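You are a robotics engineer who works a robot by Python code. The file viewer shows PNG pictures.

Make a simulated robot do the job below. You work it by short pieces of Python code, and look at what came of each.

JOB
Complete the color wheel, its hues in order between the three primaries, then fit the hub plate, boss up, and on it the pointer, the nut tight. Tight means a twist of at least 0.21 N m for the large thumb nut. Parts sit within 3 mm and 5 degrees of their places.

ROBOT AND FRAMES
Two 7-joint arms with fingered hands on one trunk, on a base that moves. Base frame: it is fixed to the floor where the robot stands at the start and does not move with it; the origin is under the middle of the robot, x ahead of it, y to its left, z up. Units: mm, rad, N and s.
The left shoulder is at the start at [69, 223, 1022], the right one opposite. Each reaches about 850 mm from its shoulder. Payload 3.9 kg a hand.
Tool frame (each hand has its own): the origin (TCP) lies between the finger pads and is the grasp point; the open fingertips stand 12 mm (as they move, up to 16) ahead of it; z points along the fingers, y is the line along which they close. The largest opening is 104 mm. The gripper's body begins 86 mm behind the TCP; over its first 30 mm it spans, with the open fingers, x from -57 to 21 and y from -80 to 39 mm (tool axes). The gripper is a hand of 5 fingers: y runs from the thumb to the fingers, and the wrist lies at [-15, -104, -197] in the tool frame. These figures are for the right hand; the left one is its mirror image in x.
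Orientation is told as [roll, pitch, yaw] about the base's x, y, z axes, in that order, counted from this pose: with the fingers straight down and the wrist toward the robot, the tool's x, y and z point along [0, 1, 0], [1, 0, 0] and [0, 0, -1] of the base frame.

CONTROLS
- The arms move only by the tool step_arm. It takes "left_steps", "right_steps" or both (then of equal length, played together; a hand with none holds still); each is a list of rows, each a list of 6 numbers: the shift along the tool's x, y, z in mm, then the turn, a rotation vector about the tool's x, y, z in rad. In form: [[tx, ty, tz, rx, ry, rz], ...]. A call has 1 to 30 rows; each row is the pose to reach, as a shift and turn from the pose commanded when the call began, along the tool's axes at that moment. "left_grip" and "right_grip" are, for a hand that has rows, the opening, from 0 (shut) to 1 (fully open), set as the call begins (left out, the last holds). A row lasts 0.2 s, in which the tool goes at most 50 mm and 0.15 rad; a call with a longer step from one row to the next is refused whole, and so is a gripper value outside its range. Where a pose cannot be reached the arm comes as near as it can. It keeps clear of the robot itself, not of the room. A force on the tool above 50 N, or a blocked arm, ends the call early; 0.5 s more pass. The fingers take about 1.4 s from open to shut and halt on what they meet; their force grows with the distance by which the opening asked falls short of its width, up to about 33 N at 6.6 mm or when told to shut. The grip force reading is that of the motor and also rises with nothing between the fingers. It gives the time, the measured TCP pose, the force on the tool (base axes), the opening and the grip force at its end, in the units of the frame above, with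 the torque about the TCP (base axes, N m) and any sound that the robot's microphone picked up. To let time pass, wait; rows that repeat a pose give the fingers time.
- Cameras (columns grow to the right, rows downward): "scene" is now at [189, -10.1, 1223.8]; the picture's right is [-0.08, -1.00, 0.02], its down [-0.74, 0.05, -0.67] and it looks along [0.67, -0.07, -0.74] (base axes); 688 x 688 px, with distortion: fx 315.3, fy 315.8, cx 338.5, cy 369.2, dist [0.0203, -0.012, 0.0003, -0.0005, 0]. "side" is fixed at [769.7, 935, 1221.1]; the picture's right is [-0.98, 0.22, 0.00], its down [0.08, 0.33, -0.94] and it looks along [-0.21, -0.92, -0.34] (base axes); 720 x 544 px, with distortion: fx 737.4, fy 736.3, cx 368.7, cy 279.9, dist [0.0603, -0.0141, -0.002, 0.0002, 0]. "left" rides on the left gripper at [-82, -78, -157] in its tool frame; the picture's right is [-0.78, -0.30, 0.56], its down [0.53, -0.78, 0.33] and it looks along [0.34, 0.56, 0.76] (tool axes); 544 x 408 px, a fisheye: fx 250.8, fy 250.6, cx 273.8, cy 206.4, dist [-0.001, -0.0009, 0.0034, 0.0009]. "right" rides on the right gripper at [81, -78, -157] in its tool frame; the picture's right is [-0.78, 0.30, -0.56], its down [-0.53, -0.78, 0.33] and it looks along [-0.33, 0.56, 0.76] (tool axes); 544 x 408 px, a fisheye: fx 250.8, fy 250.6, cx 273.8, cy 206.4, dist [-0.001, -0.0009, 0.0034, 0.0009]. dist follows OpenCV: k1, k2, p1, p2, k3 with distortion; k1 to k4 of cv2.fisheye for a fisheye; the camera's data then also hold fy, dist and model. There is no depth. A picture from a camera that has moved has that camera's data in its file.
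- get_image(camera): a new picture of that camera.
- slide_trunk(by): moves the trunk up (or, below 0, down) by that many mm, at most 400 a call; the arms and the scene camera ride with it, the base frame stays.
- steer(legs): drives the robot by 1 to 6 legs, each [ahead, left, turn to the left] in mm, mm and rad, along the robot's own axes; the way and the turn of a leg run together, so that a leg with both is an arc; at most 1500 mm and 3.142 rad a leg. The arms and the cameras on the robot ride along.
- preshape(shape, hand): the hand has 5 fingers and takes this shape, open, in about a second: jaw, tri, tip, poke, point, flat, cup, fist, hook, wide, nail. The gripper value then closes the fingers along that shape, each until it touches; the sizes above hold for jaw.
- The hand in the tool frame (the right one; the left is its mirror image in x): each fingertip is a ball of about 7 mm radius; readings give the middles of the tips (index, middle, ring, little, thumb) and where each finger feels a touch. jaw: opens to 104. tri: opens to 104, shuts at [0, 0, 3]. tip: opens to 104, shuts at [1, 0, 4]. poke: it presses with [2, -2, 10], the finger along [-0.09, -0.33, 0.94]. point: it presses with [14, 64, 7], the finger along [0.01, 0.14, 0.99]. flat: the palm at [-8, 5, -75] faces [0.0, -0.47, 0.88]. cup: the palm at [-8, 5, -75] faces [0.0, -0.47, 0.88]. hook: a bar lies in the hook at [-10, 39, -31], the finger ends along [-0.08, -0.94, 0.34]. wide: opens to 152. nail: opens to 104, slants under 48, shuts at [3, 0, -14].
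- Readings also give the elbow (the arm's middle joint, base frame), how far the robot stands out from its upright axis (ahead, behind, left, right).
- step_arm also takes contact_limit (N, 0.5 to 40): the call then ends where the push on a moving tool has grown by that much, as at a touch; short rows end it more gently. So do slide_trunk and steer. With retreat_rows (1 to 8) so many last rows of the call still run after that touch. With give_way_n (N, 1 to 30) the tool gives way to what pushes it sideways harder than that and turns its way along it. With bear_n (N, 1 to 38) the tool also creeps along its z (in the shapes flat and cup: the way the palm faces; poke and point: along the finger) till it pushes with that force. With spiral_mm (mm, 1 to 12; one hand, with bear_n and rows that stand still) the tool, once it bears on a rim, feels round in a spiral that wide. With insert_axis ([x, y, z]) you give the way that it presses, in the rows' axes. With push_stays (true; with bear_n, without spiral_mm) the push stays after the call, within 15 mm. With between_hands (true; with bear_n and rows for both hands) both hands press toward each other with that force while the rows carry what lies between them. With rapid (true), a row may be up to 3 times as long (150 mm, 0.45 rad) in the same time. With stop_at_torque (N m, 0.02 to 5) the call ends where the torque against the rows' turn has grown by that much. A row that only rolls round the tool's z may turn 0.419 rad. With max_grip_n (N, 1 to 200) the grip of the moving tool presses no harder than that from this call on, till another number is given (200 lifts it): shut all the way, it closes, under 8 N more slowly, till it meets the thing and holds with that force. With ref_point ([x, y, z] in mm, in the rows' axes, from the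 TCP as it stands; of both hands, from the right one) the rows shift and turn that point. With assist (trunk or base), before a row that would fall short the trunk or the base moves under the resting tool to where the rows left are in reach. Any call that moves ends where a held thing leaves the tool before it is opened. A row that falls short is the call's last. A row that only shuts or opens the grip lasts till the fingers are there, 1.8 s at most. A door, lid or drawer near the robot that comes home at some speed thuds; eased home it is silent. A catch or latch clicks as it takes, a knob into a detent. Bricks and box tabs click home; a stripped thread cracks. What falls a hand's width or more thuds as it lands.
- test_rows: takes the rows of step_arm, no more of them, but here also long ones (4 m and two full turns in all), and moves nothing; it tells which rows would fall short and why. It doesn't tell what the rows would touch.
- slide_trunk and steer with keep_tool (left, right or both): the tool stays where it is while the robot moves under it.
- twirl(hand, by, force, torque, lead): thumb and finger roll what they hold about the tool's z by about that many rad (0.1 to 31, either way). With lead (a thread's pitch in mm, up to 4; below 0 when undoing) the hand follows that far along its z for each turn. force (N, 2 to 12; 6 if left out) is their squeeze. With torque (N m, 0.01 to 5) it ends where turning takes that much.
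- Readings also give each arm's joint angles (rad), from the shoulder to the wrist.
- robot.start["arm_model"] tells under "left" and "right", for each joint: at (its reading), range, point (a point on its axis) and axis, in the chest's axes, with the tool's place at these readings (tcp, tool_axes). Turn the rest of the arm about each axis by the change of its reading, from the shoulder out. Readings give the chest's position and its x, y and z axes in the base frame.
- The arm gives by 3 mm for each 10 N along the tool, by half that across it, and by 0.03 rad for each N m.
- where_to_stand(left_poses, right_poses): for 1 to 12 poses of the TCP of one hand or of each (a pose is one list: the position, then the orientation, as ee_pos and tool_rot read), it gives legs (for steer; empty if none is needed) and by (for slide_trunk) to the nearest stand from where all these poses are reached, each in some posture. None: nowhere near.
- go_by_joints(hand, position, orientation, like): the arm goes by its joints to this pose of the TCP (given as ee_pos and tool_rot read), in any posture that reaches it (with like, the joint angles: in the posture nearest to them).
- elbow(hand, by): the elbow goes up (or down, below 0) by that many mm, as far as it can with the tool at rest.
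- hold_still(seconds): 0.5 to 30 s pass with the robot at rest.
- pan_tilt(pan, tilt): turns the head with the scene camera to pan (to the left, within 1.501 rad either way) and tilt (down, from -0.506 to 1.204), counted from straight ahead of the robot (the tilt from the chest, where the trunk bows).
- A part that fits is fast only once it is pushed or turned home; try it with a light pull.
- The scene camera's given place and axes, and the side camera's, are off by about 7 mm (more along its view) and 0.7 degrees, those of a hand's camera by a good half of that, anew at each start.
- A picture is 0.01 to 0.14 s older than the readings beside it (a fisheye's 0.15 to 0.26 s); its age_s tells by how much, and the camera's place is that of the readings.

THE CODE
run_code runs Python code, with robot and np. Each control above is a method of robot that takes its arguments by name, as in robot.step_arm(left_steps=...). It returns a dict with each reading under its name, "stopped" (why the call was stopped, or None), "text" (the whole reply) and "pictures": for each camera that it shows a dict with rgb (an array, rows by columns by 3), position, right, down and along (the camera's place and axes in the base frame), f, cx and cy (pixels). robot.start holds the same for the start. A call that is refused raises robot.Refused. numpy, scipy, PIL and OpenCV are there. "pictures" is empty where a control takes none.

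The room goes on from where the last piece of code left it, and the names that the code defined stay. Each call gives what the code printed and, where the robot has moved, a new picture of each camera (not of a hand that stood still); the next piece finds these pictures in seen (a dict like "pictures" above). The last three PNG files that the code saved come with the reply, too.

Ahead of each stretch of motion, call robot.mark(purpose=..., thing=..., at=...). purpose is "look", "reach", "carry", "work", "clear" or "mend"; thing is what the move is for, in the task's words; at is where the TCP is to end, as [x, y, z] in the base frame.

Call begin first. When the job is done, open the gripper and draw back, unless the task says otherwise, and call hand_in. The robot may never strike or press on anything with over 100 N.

Request:
begin()

```text
The code runs in /workdir/runs/start0.
time_s: 0.0
left_ee_pos: [502.9, 15.3, 1094.1]
left_tool_rot: [-0.001, 0.002, 0.0]
left_force: [-0.1, 0.2, -1.1]
left_moment: [0.0, 0.02, -0.03]
left_finger_gap: 103.4
left_finger_force: 0.1
left_shape: jaw
left_fingertips: [[-5.9, 58.3, 3.2], [10.1, 58.6, 3.8], [27.2, 60.3, 0.4], [43.0, 56.5, -19.0], [-0.5, -58.8, 2.1]]
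left_joint angles: [2.15, 0.279, -1.148, 1.607, 1.306, -1.913, 1.227]
left_elbow: [363.1, 296.3, 1145.8]
right_ee_pos: [378.5, -333.5, 1041.2]
right_tool_rot: [0.001, 0.001, -0.001]
right_force: [-0.2, 0.5, 0.4]
right_moment: [-0.01, 0.0, -0.01]
right_finger_gap: 103.7
right_finger_force: 0.1
right_shape: jaw
right_fingertips: [[6.6, 57.4, 3.0], [-11.5, 59.2, 4.1], [-28.2, 58.9, 0.1], [-43.3, 56.2, -19.2], [-0.3, -58.3, 2.7]]
right_joint angles: [1.55, 1.23, -0.363, 2.199, -1.58, 2.012, -2.34]
right_elbow: [186.5, -530.6, 1015.6]
trunk travel left (down, up): [-150.0, 241.0]
robot x, y, heading: [-2.2, -1.3, 0.0]
stands out: [580.0, 432.0, 365.0, 609.0]
chest position: [31.3, -2.3, 1029.5]
chest axes: [[0.9782, 0.0003, -0.2075], [0.0, 1.0, 0.0016], [0.2075, -0.0015, 0.9782]]
head pan, tilt: [-0.087, 0.628]
at 0 s; pictures: scene, right, left, side
```

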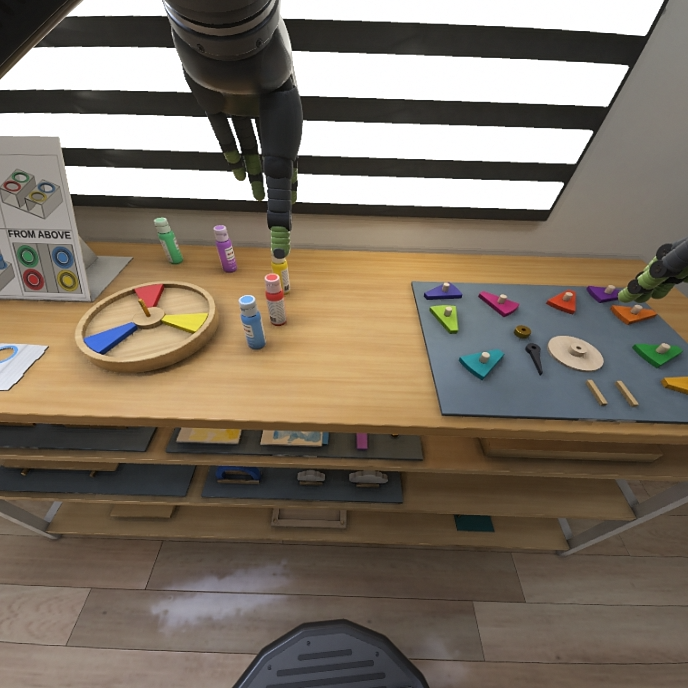

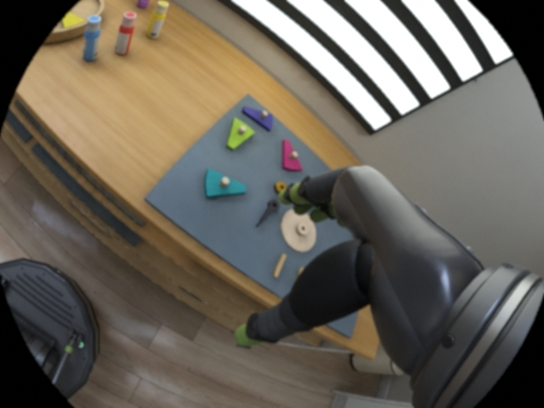

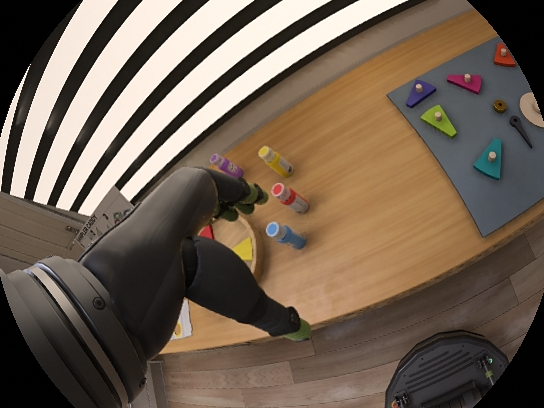

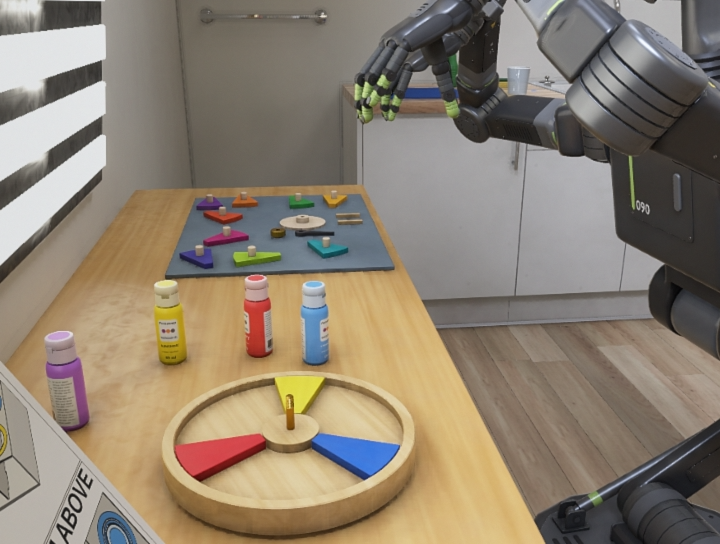

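```python
import cv2, os, json
from PIL import Image
print(os.getcwd(), os.listdir('.'))
print(robot.start.keys())
for k,v in robot.start['pictures'].items():
    print(k, {a:(b if a!='rgb' else b.shape) for a,b in v.items()})
print(robot.start['arm_model'])
def crop(p, box, s, name):
    im = Image.fromarray(p['rgb'] if isinstance(p,dict) else p).crop(box)
    im = im.resize((int(im.width*s), int(im.height*s)), Image.LANCZOS)
    im.save(name)
P0 = robot.start['pictures']
crop(P0['scene'], (400,260,688,440), 4.5, 'a.png')
crop(P0['scene'], (50,200,320,400), 4.5, 'b.png')
crop(P0['side'], (150,170,420,290), 5, 'c.png')
```

```text
/workdir/runs/start0 ['now.json', '.link', '.new', '.mark', '.shown', 'printed.txt', 'pics']
dict_keys(['stopped', 'text', 'time_s', 'left_ee_pos', 'left_tool_rot', 'left_force', 'left_moment', 'left_finger_gap', 'left_finger_force', 'left_shape', 'left_fingertips', 'left_joint angles', 'left_elbow', 'right_ee_pos', 'right_tool_rot', 'right_force', 'right_moment', 'right_finger_gap', 'right_finger_force', 'right_shape', 'right_fingertips', 'right_joint angles', 'right_elbow', 'trunk travel left (down, up)', 'robot x, y, heading', 'stands out', 'chest position', 'chest axes', 'head pan, tilt', 'pictures', 'arm_model'])
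scene {'position': array([ 189. ,  -10.1, 1223.8]), 'right': array([-0.0844, -0.9963,  0.0164]), 'down': array([-0.7402,  0.0517, -0.6704]), 'along': array([ 0.667 , -0.0687, -0.7418]), 'f': 315.3, 'cx': 338.5, 'cy': 369.2, 'fy': 315.8, 'dist': array([ 0.0203, -0.012 ,  0.0003, -0.0005,  0.    ]), 'model': 'radial', 'age_s': 0.033, 'rgb': (688, 688, 3)}
right {'position': array([ 300.9, -252.9, 1199.8]), 'right': array([ 0.2942, -0.7765,  0.5573]), 'down': array([-0.7768, -0.534 , -0.334 ]), 'along': array([ 0.5569, -0.3347, -0.7602]), 'f': 250.8, 'cx': 273.8, 'cy': 206.4, 'fy': 250.6, 'dist': array([-0.001 , -0.0009,  0.0034,  0.0009]), 'model': 'fisheye', 'age_s': 0.179, 'rgb': (408, 544, 3)}
left {'position': array([ 426. ,  -64.8, 1251.7]), 'right': array([-0.2949, -0.7771, -0.556 ]), 'down': array([-0.7778,  0.5332, -0.3329]), 'along': array([ 0.5551,  0.3343, -0.7616]), 'f': 250.8, 'cx': 273.8, 'cy': 206.4, 'fy': 250.6, 'dist': array([-0.001 , -0.0009,  0.0034,  0.0009]), 'model': 'fisheye', 'age_s': 0.201, 'rgb': (408, 544, 3)}
side {'position': array([ 769.7,  935. , 1221.1]), 'right': array([-0.9751,  0.2218,  0.    ]), 'down': array([ 0.0759,  0.3336, -0.9396]), 'along': array([-0.2084, -0.9162, -0.3422]), 'f': 737.4, 'cx': 368.7, 'cy': 279.9, 'fy': 736.3, 'dist': array([ 0.0603, -0.0141, -0.002 ,  0.0002,  0.    ]), 'model': 'radial', 'age_s': 0.031, 'rgb': (544, 720, 3)}
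{'left': {'at': [2.15094, 0.27925, -1.14843, 1.60797, 1.30568, -1.91375, 1.22749], 'range': [[-1.15192, 2.96706], [-0.40143, 2.56563], [-2.56563, 2.56563], [0.03491, 2.51327], [-2.86234, 2.86234], [-2.00713, 2.00713], [-3.00197, 3.00197]], 'point': [[38.1, 155.1, 0.1], [38.2, 224.6, 0.0], [117.1, 251.8, 51.9], [301.0, 297.6, 182.6], [312.6, 216.7, 238.2], [303.3, 34.6, 333.2], [344.8, 34.5, 297.1]], 'axis': [[-0.0003, -1.0, 0.0015], [-0.5496, 0.0015, 0.8354], [-0.8032, -0.2761, -0.5279], [0.5955, -0.3954, -0.6993], [0.0454, 0.8857, -0.462], [-0.618, -0.3385, -0.7096], [-0.7545, 0.0015, 0.6563]], 'slides': [False, False, False, False, False, False, False], 'tcp': [446.4, 19.2, 162.0], 'tool_axes': [[-0.0002, 1.0, -0.0024], [0.9782, 0.0007, 0.2075], [0.2075, -0.0023, -0.9782]]}, 'right': {'at': [1.54915, 1.23046, -0.36268, 2.19894, -1.5797, 2.01271, -2.34101], 'range': [[-1.15192, 2.96706], [-0.40143, 2.56563], [-2.56563, 2.56563], [0.03491, 2.51327], [-2.86234, 2.86234], [-2.00713, 2.00713], [-3.00197, 3.00197]], 'point': [[38.0, -151.9, 0.6], [38.0, -221.5, 0.7], [70.8, -314.1, 0.2], [154.3, -527.9, 17.6], [172.5, -478.8, 101.3], [190.9, -344.9, 256.3], [232.5, -345.1, 220.3]], 'axis': [[-0.0003, -1.0, 0.0015], [-0.0198, -0.0015, -0.9998], [0.3334, -0.9428, -0.0052], [-0.8742, -0.3112, 0.3726], [0.0896, 0.6509, 0.7539], [-0.4694, 0.6952, -0.5444], [0.7557, -0.0025, -0.6549]], 'slides': [False, False, False, False, False, False, False], 'tcp': [334.4, -330.5, 85.3], 'tool_axes': [[0.0008, 1.0, -0.0029], [0.9778, -0.0002, 0.2094], [0.2094, -0.003, -0.9778]]}}
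at 0 s; pictures: a.png, b.png, c.png
```

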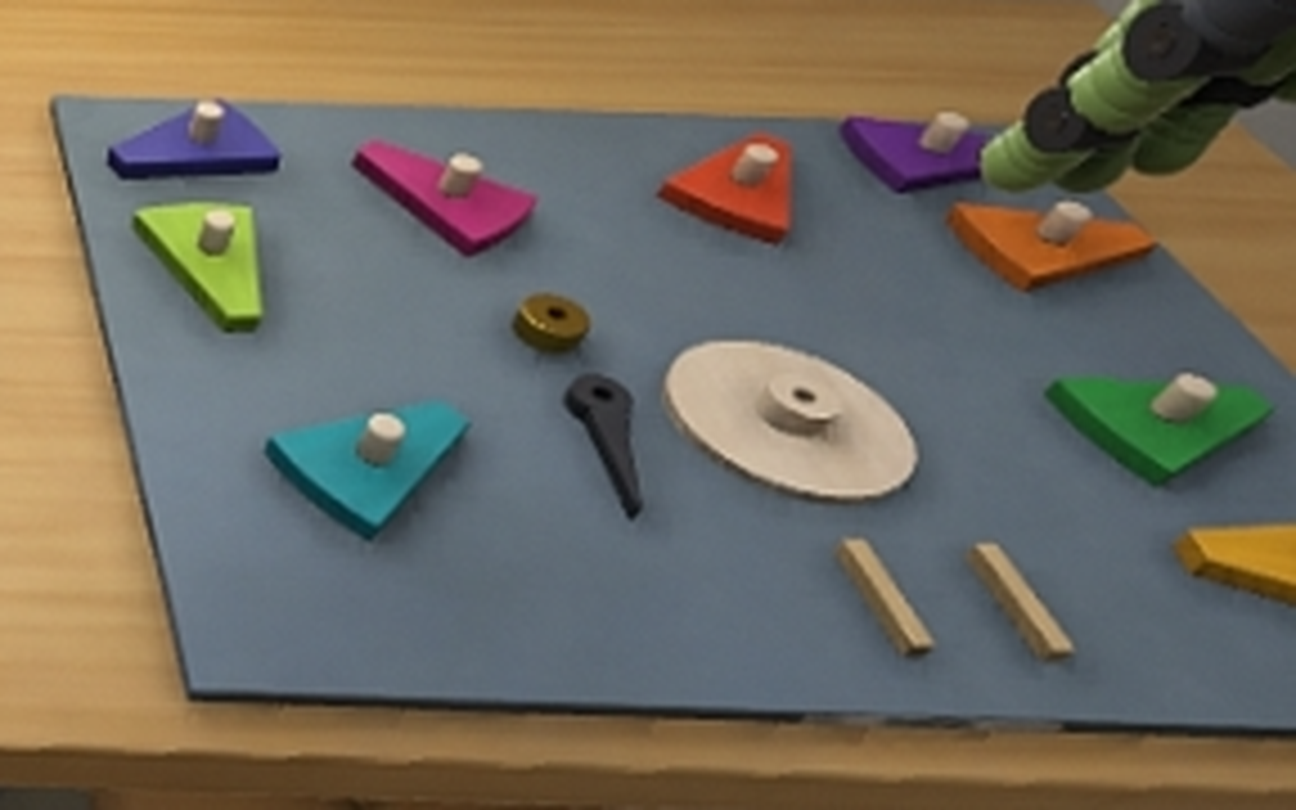

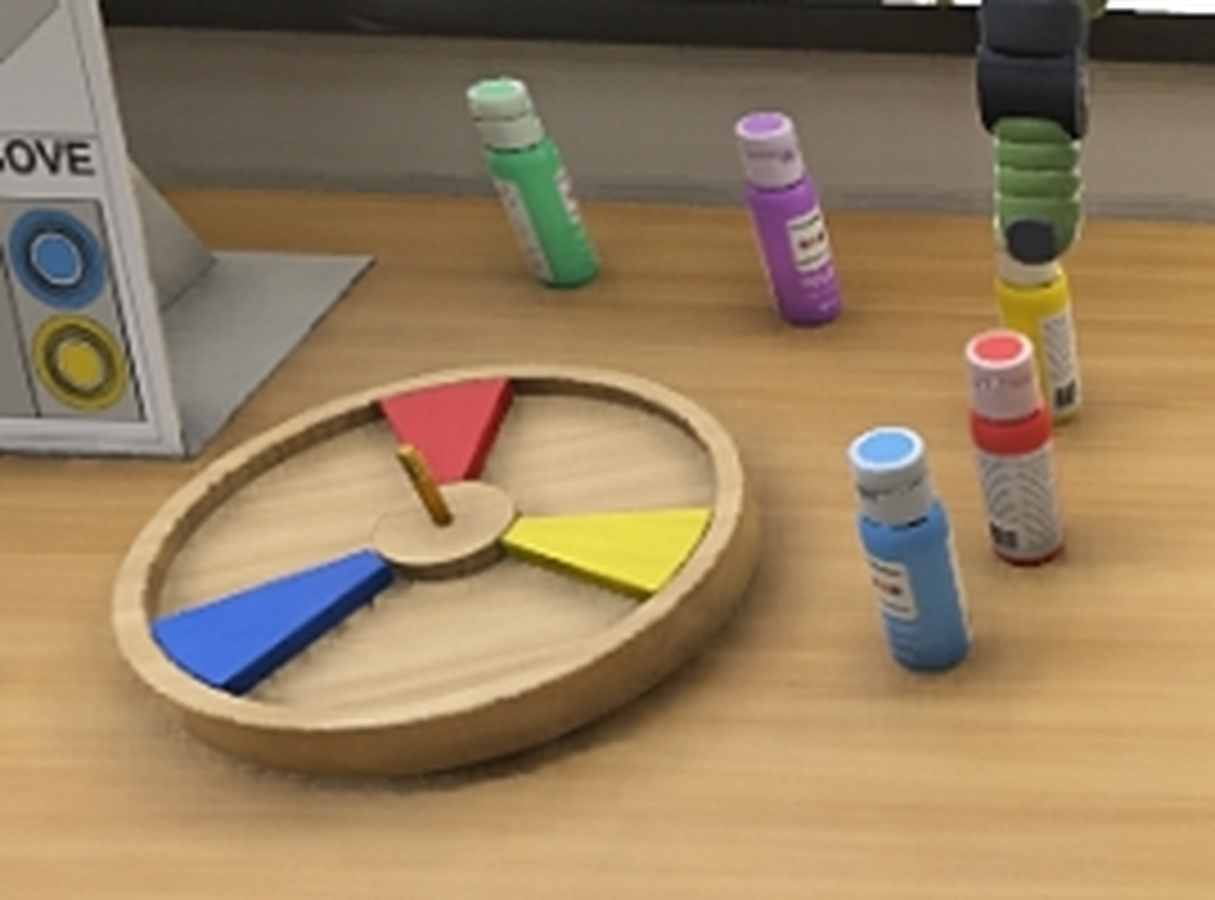

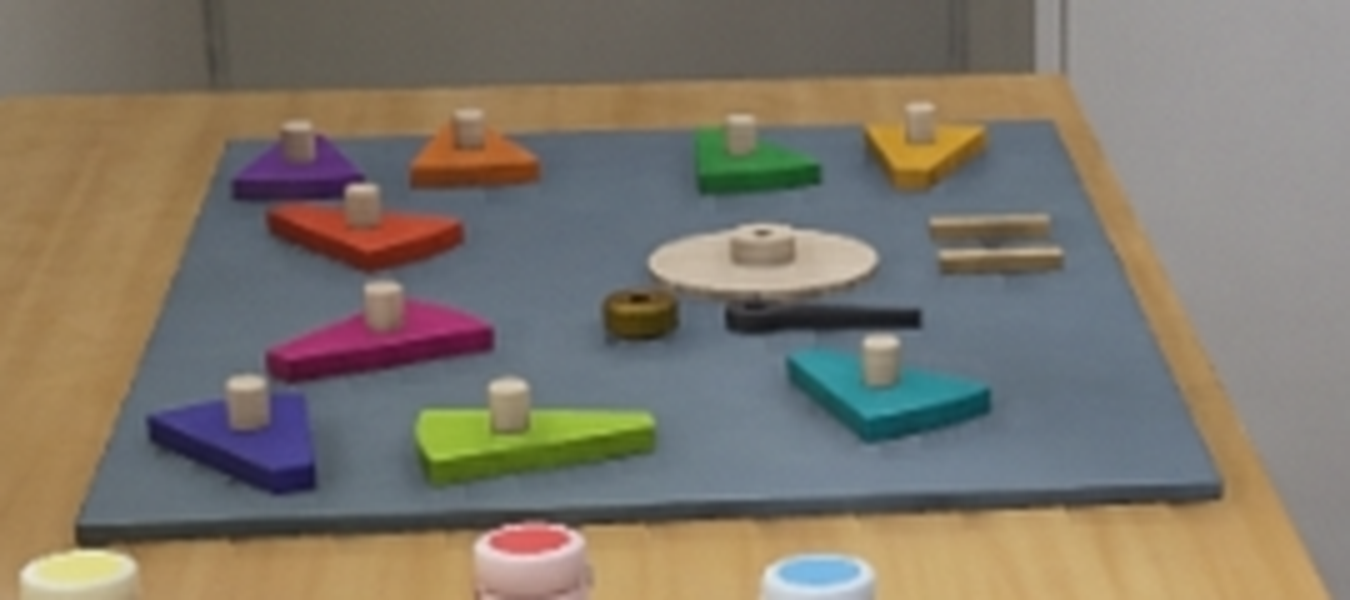

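```python
from scipy.spatial.transform import Rotation as Rot
from scipy.optimize import least_squares
np.set_printoptions(precision=3, suppress=True, linewidth=160)
def camR(p): 
    M = np.array([p['right'],p['down'],p['along']],float)
    u,s,vt=np.linalg.svd(M); return u@vt
def proj(p, X):
    X=np.atleast_2d(np.asarray(X,float))
    c=(X-p['position'])@camR(p).T
    d=p['dist']
    if p['model']=='fisheye':
        r=np.hypot(c[:,0],c[:,1]); th=np.arctan2(r,c[:,2])
        td=th*(1+d[0]*th**2+d[1]*th**4+d[2]*th**6+d[3]*th**8)
        s=td/np.maximum(r,1e-9); x=c[:,0]*s; y=c[:,1]*s
    else:
        a=c[:,0]/c[:,2]; b=c[:,1]/c[:,2]; r2=a*a+b*b
        k=1+d[0]*r2+d[1]*r2**2+d[4]*r2**3
        x=a*k+2*d[2]*a*b+d[3]*(r2+2*a*a); y=b*k+d[2]*(r2+2*b*b)+2*d[3]*a*b
    return np.stack([p['f']*x+p['cx'], p['fy']*y+p['cy']],1)
def rays(p, uv):
    uv=np.atleast_2d(np.asarray(uv,float))
    x=(uv[:,0]-p['cx'])/p['f']; y=(uv[:,1]-p['cy'])/p['fy']; d=p['dist']
    if p['model']=='fisheye':
        td=np.hypot(x,y); th=td.copy()
        for _ in range(20): th=td/(1+d[0]*th**2+d[1]*th**4+d[2]*th**6+d[3]*th**8)
        s=np.sin(th)/np.maximum(td,1e-9); c=np.stack([x*s,y*s,np.cos(th)],1)
    else:
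        a=x.copy(); b=y.copy()
        for _ in range(20):
            r2=a*a+b*b; k=1+d[0]*r2+d[1]*r2**2+d[4]*r2**3
            a,b=(x-2*d[2]*a*b-d[3]*(r2+2*a*a))/k,(y-d[2]*(r2+2*b*b)-2*d[3]*a*b)/k
        c=np.stack([a,b,np.ones_like(a)],1); c/=np.linalg.norm(c,axis=1)[:,None]
    return c@camR(p)
def onz(p,uv,z):
    r=rays(p,uv); t=(z-p['position'][2])/r[:,2]
    return p['position']+r*t[:,None]
def tri(obs):
    A=np.zeros((3,3)); b=np.zeros(3)
    for p,uv in obs:
        r=rays(p,uv)[0]; M=np.eye(3)-np.outer(r,r); A+=M; b+=M@p['position']
    X=np.linalg.solve(A,b)
    return X,[np.round(proj(p,X)[0]-uv,1) for p,uv in obs]
def uncrop(box,s,xy):
    xy=np.asarray(xy,float); return (xy+0.5)/s-0.5+np.array(box[:2])
crop(P0['side'], (140,340,440,544), 4.5, 'a.png')
crop(P0['left'], (380,20,544,250), 5, 'b.png')
crop(P0['right'], (130,80,380,330), 4.5, 'c.png')
sc=lambda xy: uncrop((400,260),4.5,xy)
sd=lambda xy: uncrop((150,170),5,xy)
kn={'bv':((207,108),(247,381)),'yg':((217,218),(508,384)),'rv':((463,161),(383,288)),'ro':((759,151),(362,189)),'v':((950,119),(297,126)),'o':((1072,209),(468,114)),'g':((1192,382),(741,118)),'bg':((385,423),(881,341)),'hub':((805,396),(762,233)),'nut':((555,313),(640,298))}
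for k,(a,b) in kn.items():
    print(k,*tri([(P0['scene'],sc(a)),(P0['side'],sd(b))]))
print('matcorner',*tri([(P0['scene'],sc((52,97))),(P0['side'],sd((78,527)))]))
print('matcorner',*tri([(P0['scene'],sc((188,692))),(P0['side'],sd((1222,482)))]))
print('stud',*tri([(P0['scene'],uncrop((50,200),4.5,(406,450))),(P0['side'],(289.5,396))]))
```

```text
bv [ 782.084 -307.542  837.744] [array([ 0.9, -2.6]), array([1.7, 2.9])]
yg [ 695.117 -284.659  837.732] [array([ 1. , -2.9]), array([1.9, 2.9])]
rv [ 731.474 -416.522  837.143] [array([ 1.1, -2.8]), array([1.6, 2.8])]
ro [ 732.843 -566.133  836.49 ] [array([ 1.6, -3.2]), array([1.7, 3.1])]
v [ 755.727 -681.378  835.988] [array([ 1.9, -3.6]), array([1.7, 3.4])]
o [ 681.458 -690.126  835.826] [array([ 2.1, -3.7]), array([1.7, 3.2])]
g [ 564.949 -652.075  837.543] [array([ 2.3, -3.9]), array([1.8, 3. ])]
bg [ 561.689 -308.586  837.927] [array([ 1.2, -3. ]), array([1.9, 2.5])]
hub [ 577.444 -498.371  827.   ] [array([ 1.8, -3.7]), array([2., 3.])]
nut [ 635.401 -420.221  825.823] [array([ 1.4, -3.3]), array([2. , 2.9])]
matcorner [ 838.722 -248.339  810.027] [array([ 0.7, -2.2]), array([1.8, 2.8])]
matcorner [ 461.606 -205.803  811.923] [array([ 1.3, -3.6]), array([2.7, 2.4])]
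stud [703.504 305.549 872.216] [array([ 0.3, -0.7]), array([1.1, 1. ])]
at 0 s; pictures: a.png, b.png, c.png
```

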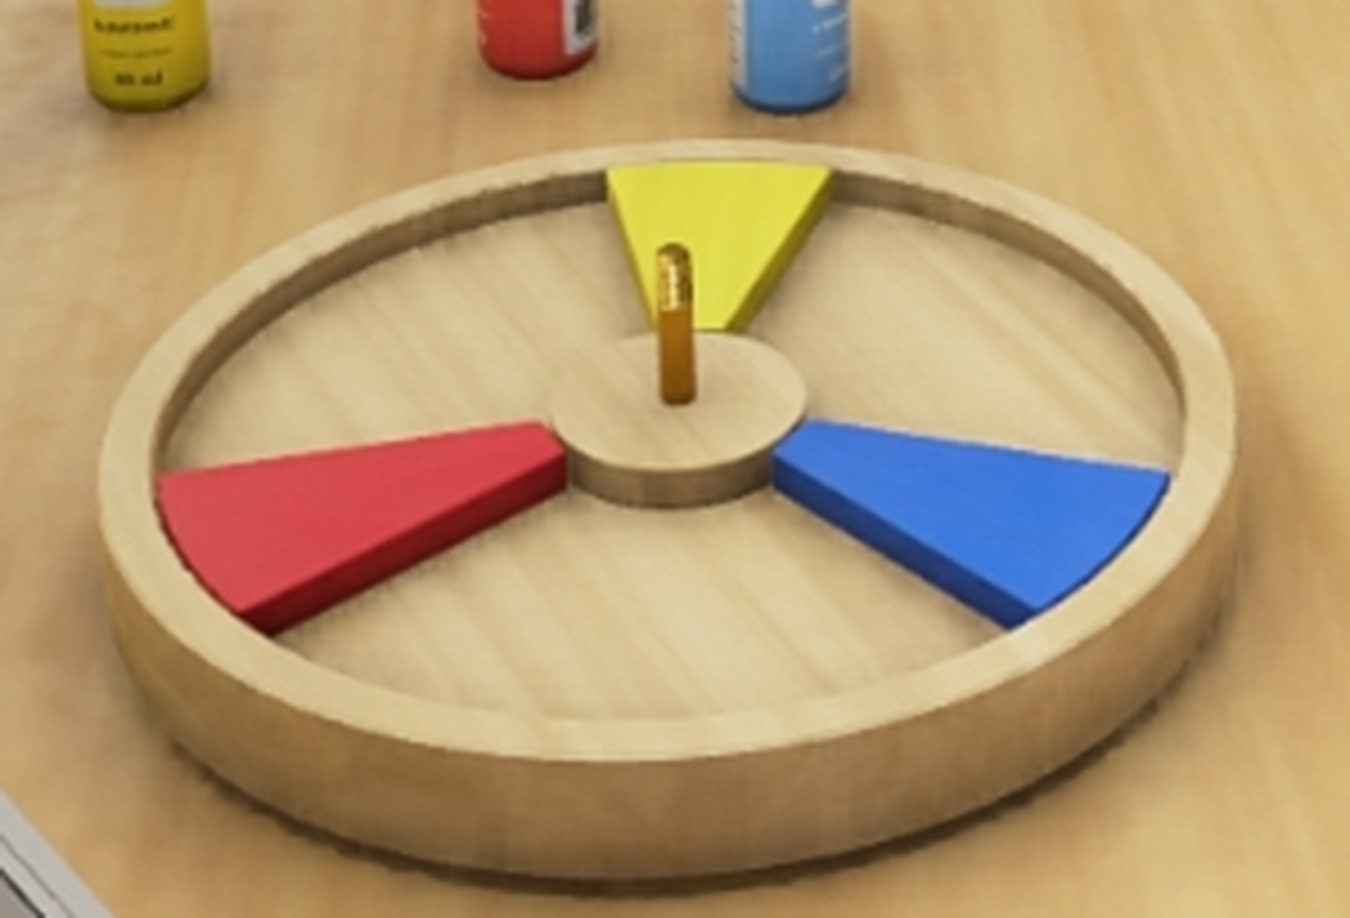

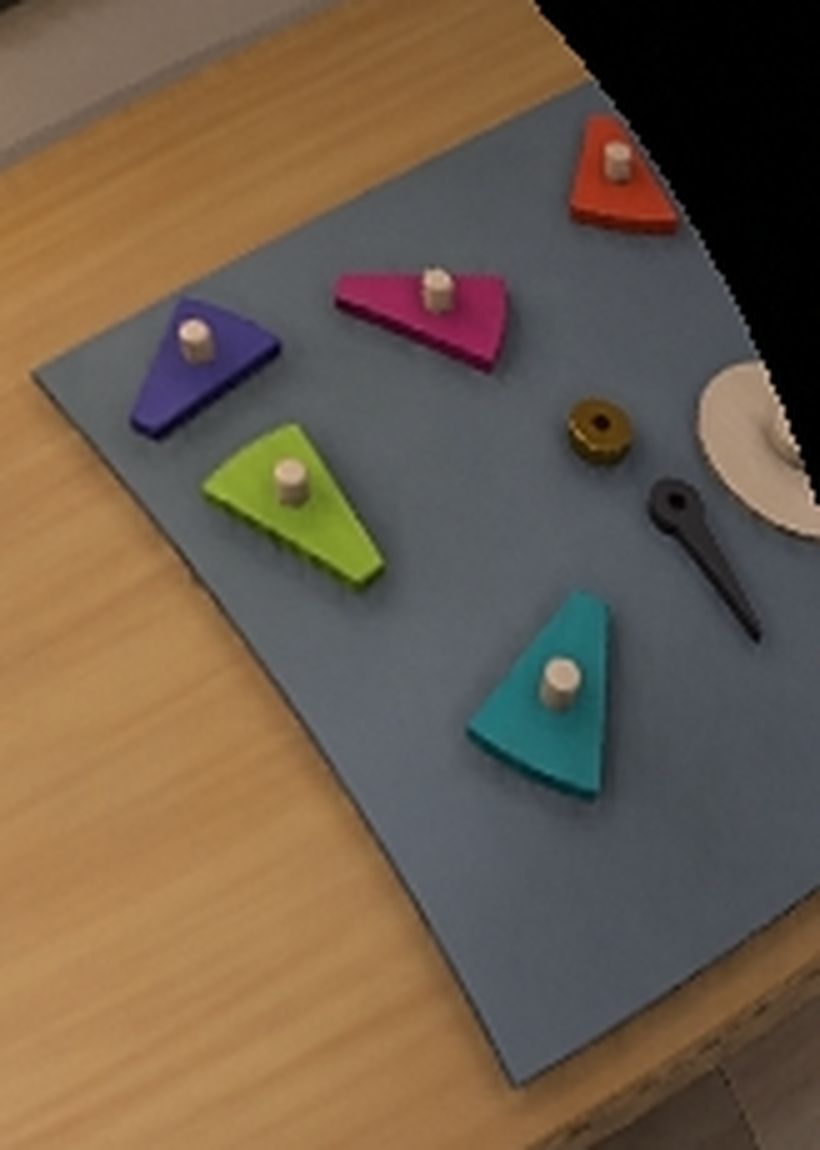

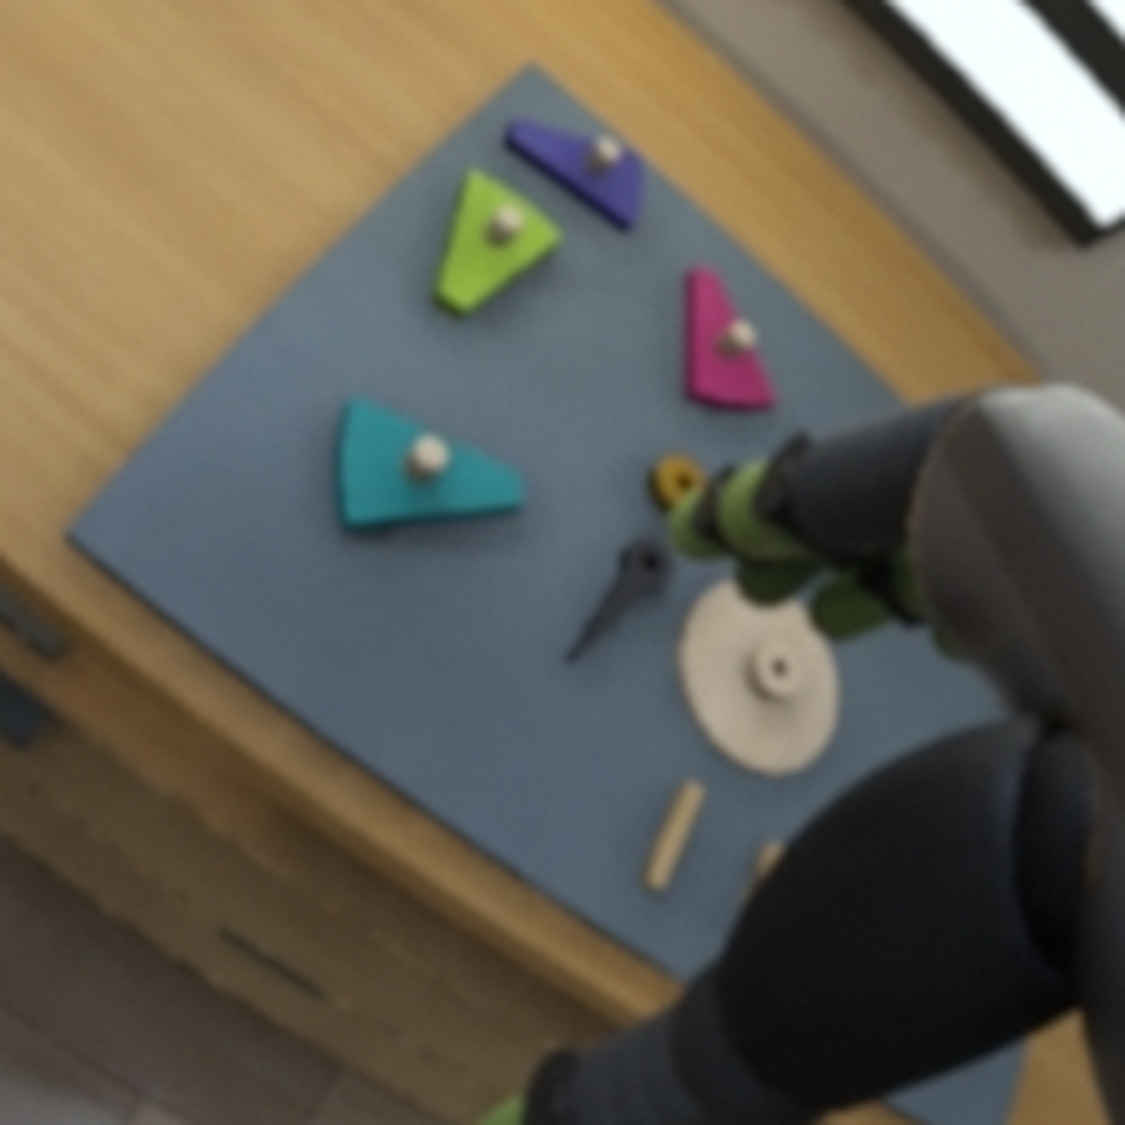

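```python
S=P0['scene']; Sd=P0['side']
print('table front', onz(S,[(0,413),(200,417),(440,421),(680,425)],806))
print('table back', onz(S,[(100,240),(350,250),(600,259)],806))
print('base front', [onz(S,[(338,619)],z) for z in (150,200,250,300,350)])
print(tri([(S,(338,619)),(P0['left'],(470,333))]))
s2=lambda xy: uncrop((50,200),4.5,xy)
for n,a,b in [('blue',(888,446),(314,284.5)),('red',(998,347),(256,278)),('purple',(765,124),(59,335))]:
    print(n,*tri([(S,s2(a)),(Sd,b)]))
print('green',onz(S,s2((497,91)),900))
print('sign',onz(S,[s2((187,455)),s2((374,258)),(0,298)],806))
crop(S,(0,380,688,688),2,'a.png')
crop(S,(0,100,200,420),4,'b.png')
crop(P0['left'], (130,130,330,350), 5, 'c.png')
```

```text
table front [[ 510.646  479.879  806.   ]
 [ 480.212  174.09   806.   ]
 [ 445.141 -197.872  806.   ]
 [ 410.601 -572.36   806.   ]]
table back [[1082.121  559.173  806.   ]
 [ 994.845 -116.521  806.   ]
 [ 908.44  -774.233  806.   ]]
base front [array([[262.422, -32.901, 150.   ]]), array([[259.003, -31.84 , 200.   ]]), array([[255.584, -30.778, 250.   ]]), array([[252.165, -29.716, 300.   ]]), array([[248.747, -28.655, 350.   ]])]
(array([253.234, -80.601, 496.758]), [array([ 29.1, -13.2]), array([-15.6,  14.3])])
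blue [646.642 100.122 906.999] [array([ 0.4, -1.2]), array([1.2, 1.3])]
red [713.414  63.123 907.097] [array([ 0.3, -1.5]), array([1.3, 1.8])]
purple [922.565 189.658 906.8  ] [array([ 0.1, -1. ]), array([1.1, 1.7])]
green [[977.199 335.984 900.   ]]
sign [[799.551 465.367 806.   ]
 [984.955 441.705 806.   ]
 [821.886 662.153 806.   ]]
at 0 s; pictures: a.png, b.png, c.png
```

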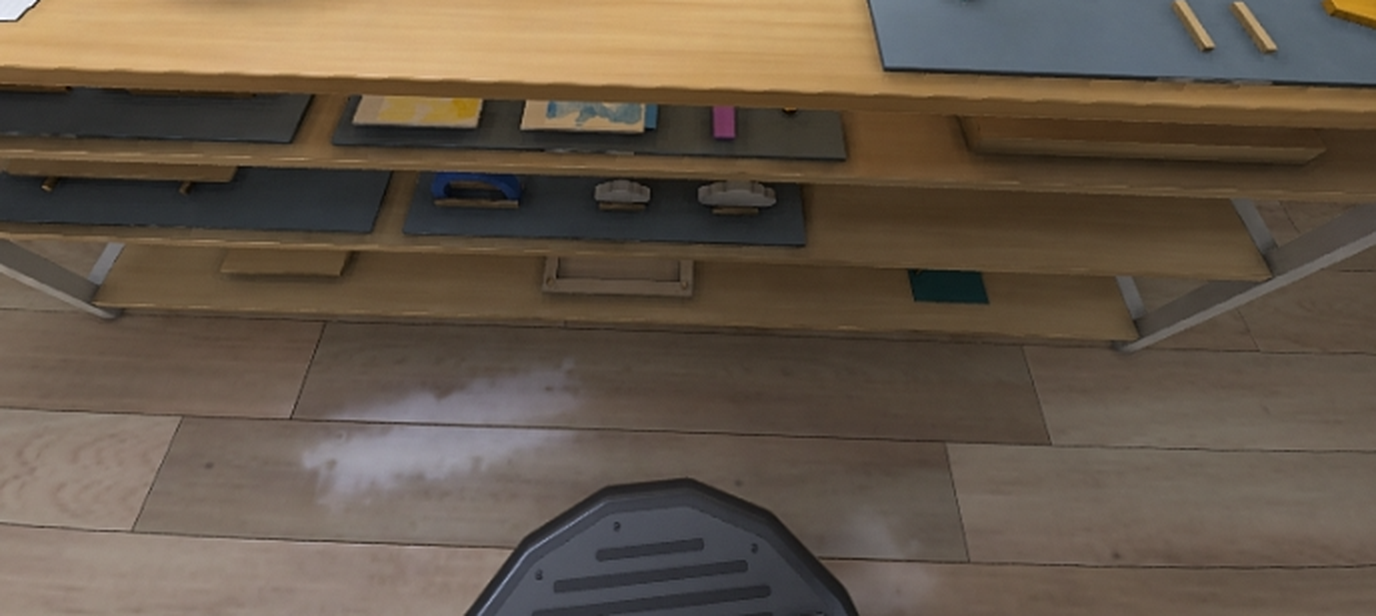

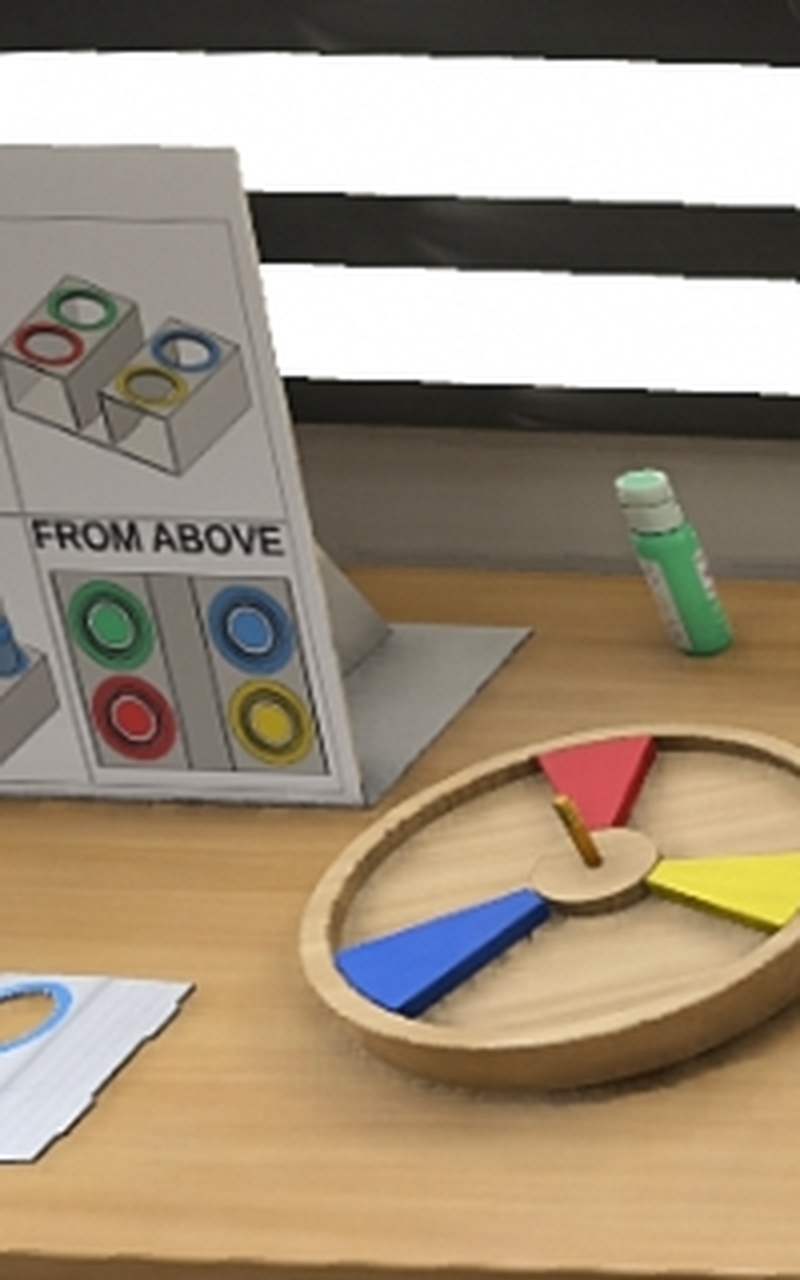

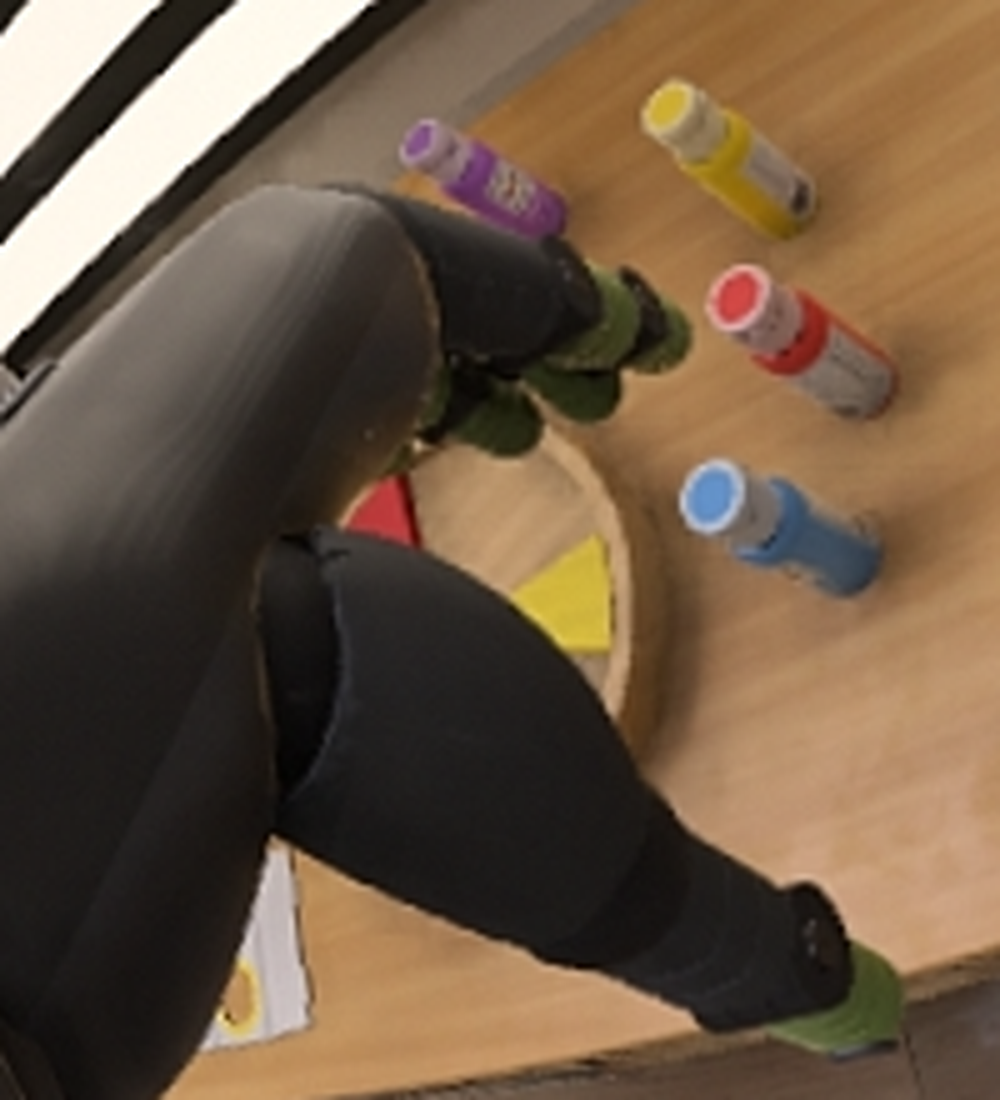

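```python
lib = r'''
import numpy as np, cv2
from PIL import Image, ImageDraw
from scipy.spatial.transform import Rotation as Rot
from scipy.optimize import least_squares
from scipy.ndimage import map_coordinates, gaussian_filter
def corr(p, off):
    """camera p with a mount offset: 3 shifts (mm) and 3 turns (deg) in camera axes"""
    R=camR(p); q=dict(p)
    q['position']=np.asarray(p['position'],float)+np.asarray(off[:3])@R
    R2=Rot.from_rotvec(np.radians(off[3:6])).as_matrix().T@R
    q['right'],q['down'],q['along']=R2
    return q
def Rz(a): 
    c,s=np.cos(a),np.sin(a); return np.array([[c,-s,0],[s,c,0],[0,0,1.]])
def solve(fun, V, free, prior={}, loss='linear', fs=1.0, verbose=False, nfev=30):
    sizes=[np.size(V[k]) for k in free]
    x0=np.concatenate([np.ravel(V[k]).astype(float) for k in free])
    def un(x):
        W=dict(V); i=0
        for k,n in zip(free,sizes):
            W[k]=x[i:i+n].copy() if np.ndim(V[k]) else float(x[i]); i+=n
        return W
    def f(x):
        W=un(x); r=np.ravel(fun(W))
        if loss=='cauchy': r=np.sign(r)*fs*np.sqrt(np.log1p((r/fs)**2))
        pr=[np.ravel((np.asarray(W[k])-m)/s) for k,(m,s) in prior.items() if k in free]
        return np.concatenate([r]+pr)
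    def jac(x):
        f0=f(x); J=np.empty((len(f0),len(x)))
        for i in range(len(x)):
            y=x.copy(); y[i]+=1e-4; J[:,i]=(f(y)-f0)/1e-4
        return J
    s=least_squares(f,x0,jac=jac,method='lm' if len(f(x0))>=len(x0) else 'trf',max_nfev=nfev,xtol=1e-7,ftol=1e-6)
    try: sd=np.sqrt(np.diag(np.linalg.inv(s.jac.T@s.jac)))
    except Exception: sd=np.full(len(x0),np.nan)
    return un(s.x), un(sd), s
'''
exec(lib)
V={'c_scene':np.zeros(6),'c_side':np.zeros(6),'c_left':np.zeros(6),'c_right':np.zeros(6),
   'wc':np.array([703.,305.]),'wa':20.,'wz':835.,'r0':27.,'r1':108.,'gap':0.3,'zstud':872.,'zk':837.,'zmat':811.}
s3=lambda xy: uncrop((140,340),4.5,xy)
l1=lambda xy: uncrop((380,20),5,xy)
l2=lambda xy: uncrop((130,130),5,xy)
r1=lambda xy: uncrop((130,80),4.5,xy)
def wcorner(W,i,r,sg):
    a=np.radians(W['wa']+120*i); h=np.radians(15)
    p=np.array([r*np.cos(h), sg*(r*np.sin(h)-W['gap']),0])
    return Rz(a)@p+np.array([*W['wc'],W['wz']])
# primaries: red i=0 (about +20 deg), blue i=1, yellow i=2
OBS=[]
def ob(cam,uv,fn): OBS.append((cam,np.array(uv,float),fn))
for cam,conv,L in [('side',s3,[(0,'r1',-1,(158,477)),(0,'r0',-1,(541,422)),(0,'r0',1,(565,452)),(1,'r0',-1,(773,455)),(1,'r0',1,(807,418)),(1,'r1',1,(1171,475)),(2,'r1',-1,(833,169)),(2,'r1',1,(607,168))]),
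                   ('scene',s2,[(0,'r1',1,(381,403)),(0,'r1',-1,(509,379)),(2,'r1',1,(710,508)),(2,'r0',1,(519,517)),(2,'r0',-1,(503,539)),(1,'r0',-1,(364,549)),(1,'r0',1,(386,562)),(1,'r1',-1,(153,625))]),
                   ('left',l2,[(2,'r1',1,(597,535)),(2,'r1',-1,(610,650))])]:
    for i,r,sg,xy in L: ob(cam,conv(xy),lambda W,i=i,r=r,sg=sg: wcorner(W,i,W[r],sg))
ob('side',s3((674,246)),lambda W: np.array([*W['wc'],W['zstud']]))
ob('scene',s2((406,450)),lambda W: np.array([*W['wc'],W['zstud']]))
kn['yo']=(None,(920,107))
ext={'bv':[('left',l1((194,333))),('right',r1((607,151)))],'yg':[('left',l1((290,472))),('right',r1((509,220)))],'rv':[('left',l1((437,279))),('right',r1((741,335)))],
     'ro':[('left',l1((618,153)))],'bg':[('left',l1((563,673))),('right',r1((430,453)))],'hub':[('right',r1((780,666)))],'nut':[('left',l1((602,423))),('right',r1((684,481)))]}
for k,(a,b) in kn.items():
    if a is None: continue
    X=tri([(S,sc(a)),(Sd,sd(b))])[0]
    if k in('hub','nut'): V['p_'+k]=X; fn=lambda W,k=k: W['p_'+k]
    else: V['p_'+k]=X[:2]; fn=lambda W,k=k: np.array([*W['p_'+k],W['zk']])
    ob('scene',sc(a),fn); ob('side',sd(b),fn)
    for c,uv in ext.get(k,[]): ob(c,uv,fn)
for k,X,L in [('m1',(838,-248),[('scene',sc((52,97))),('side',sd((78,527))),('left',l1((31,373))),('right',r1((530,61)))]),
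              ('m2',(461,-205),[('scene',sc((188,692))),('side',sd((1222,482))),('left',l1((518,1085))),('right',r1((68,532)))])]:
    V['p_'+k]=np.array(X,float)
    for c,uv in L: ob(c,uv,lambda W,k=k: np.array([*W['p_'+k],W['zmat']]))
V['zb']=907.
for k,X,L in [('b1',(646,100),[('scene',s2((888,446))),('side',(314,284.5)),('left',l2((714,495))),('right',(94,18))]),('b2',(713,63),[('scene',s2((998,347))),('side',(256,278)),('left',l2((738,297))),('right',(130,15))]),('b3',(922,190),[('scene',s2((765,124))),('side',(59,335)),('left',l2((421,142)))])]:
    V['p_'+k]=np.array(X,float)
    for c,uv in L: ob(c,uv,lambda W,k=k: np.array([*W['p_'+k],W['zb']]))
def fun(W):
    C={c:corr(P0[c],W['c_'+c]) for c in P0}
    return np.concatenate([(proj(C[c],fn(W))[0]-uv)/0.5 for c,uv,fn in OBS])
PRI={'c_scene':(0,np.array([4,4,6,.4,.4,.4])),'c_side':(0,np.array([4,4,6,.4,.4,.4])),'c_left':(0,np.array([2.2,2.2,3,.25,.25,.25])),'c_right':(0,np.array([2.2,2.2,3,.25,.25,.25])),'gap':(0.4,0.5)}
V,SD,s=solve(fun,V,list(V),PRI,loss='cauchy',fs=2)
for k in V: print(k,np.round(V[k],2),np.round(SD[k],2))
r=fun(V).reshape(-1,2)*0.5
print(np.sqrt((r**2).mean()), [(OBS[i][0],OBS[i][1].round(),r[i].round(1)) for i in np.where(np.abs(r).max(1)>0.9)[0]])
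```

```text
c_scene [ 1.3   1.99 -3.03  0.04 -0.1  -0.36] [2.13 2.17 2.08 0.16 0.15 0.11]
c_side [ 2.52 -0.55 -3.05 -0.36  0.27 -0.1 ] [2.79 2.74 5.21 0.09 0.14 0.11]
c_left [ 0.92 -1.14 -2.33  0.21  0.11  0.14] [1.74 1.68 1.93 0.16 0.16 0.14]
c_right [-1.36 -1.67  2.01 -0.02  0.04 -0.  ] [1.8  1.83 1.99 0.18 0.18 0.14]
wc [699.47 308.37] [2.32 2.6 ]
wa 17.21 0.21
wz 833.15 2.54
r0 30.48 0.31
r1 110.02 0.61
gap 0.7 0.21
zstud 870.82 2.47
zk 834.63 2.78
zmat 807.88 2.79
p_bv [ 777.27 -305.07] [2.97 2.46]
p_yg [ 690.49 -282.67] [2.62 2.3 ]
p_rv [ 726.34 -413.58] [2.9  2.88]
p_ro [ 727.22 -560.93] [3.1  3.69]
p_v [ 749.79 -674.15] [3.39 4.4 ]
p_o [ 675.73 -682.99] [3.16 4.45]
p_g [ 560.26 -648.23] [2.79 4.25]
p_bg [ 556.9  -306.76] [2.2  2.28]
p_hub [ 572.88 -495.06  824.75] [2.58 3.41 3.04]
p_nut [ 630.73 -417.42  823.4 ] [2.59 2.9  2.94]
p_m1 [ 834.23 -244.56] [3.11 2.38]
p_m2 [ 457.04 -205.67] [1.91 1.94]
zb 904.5 2.34
p_b1 [642.27 102.88] [2.16 2.05]
p_b2 [709.16  65.46] [2.37 2.01]
p_b3 [918.3  193.27] [3.12 2.52]
0.26069855415810733 [('scene', array([130., 322.]), array([ 1.2, -0.1]))]
at 0 s; pictures: none, as the robot has not moved
```

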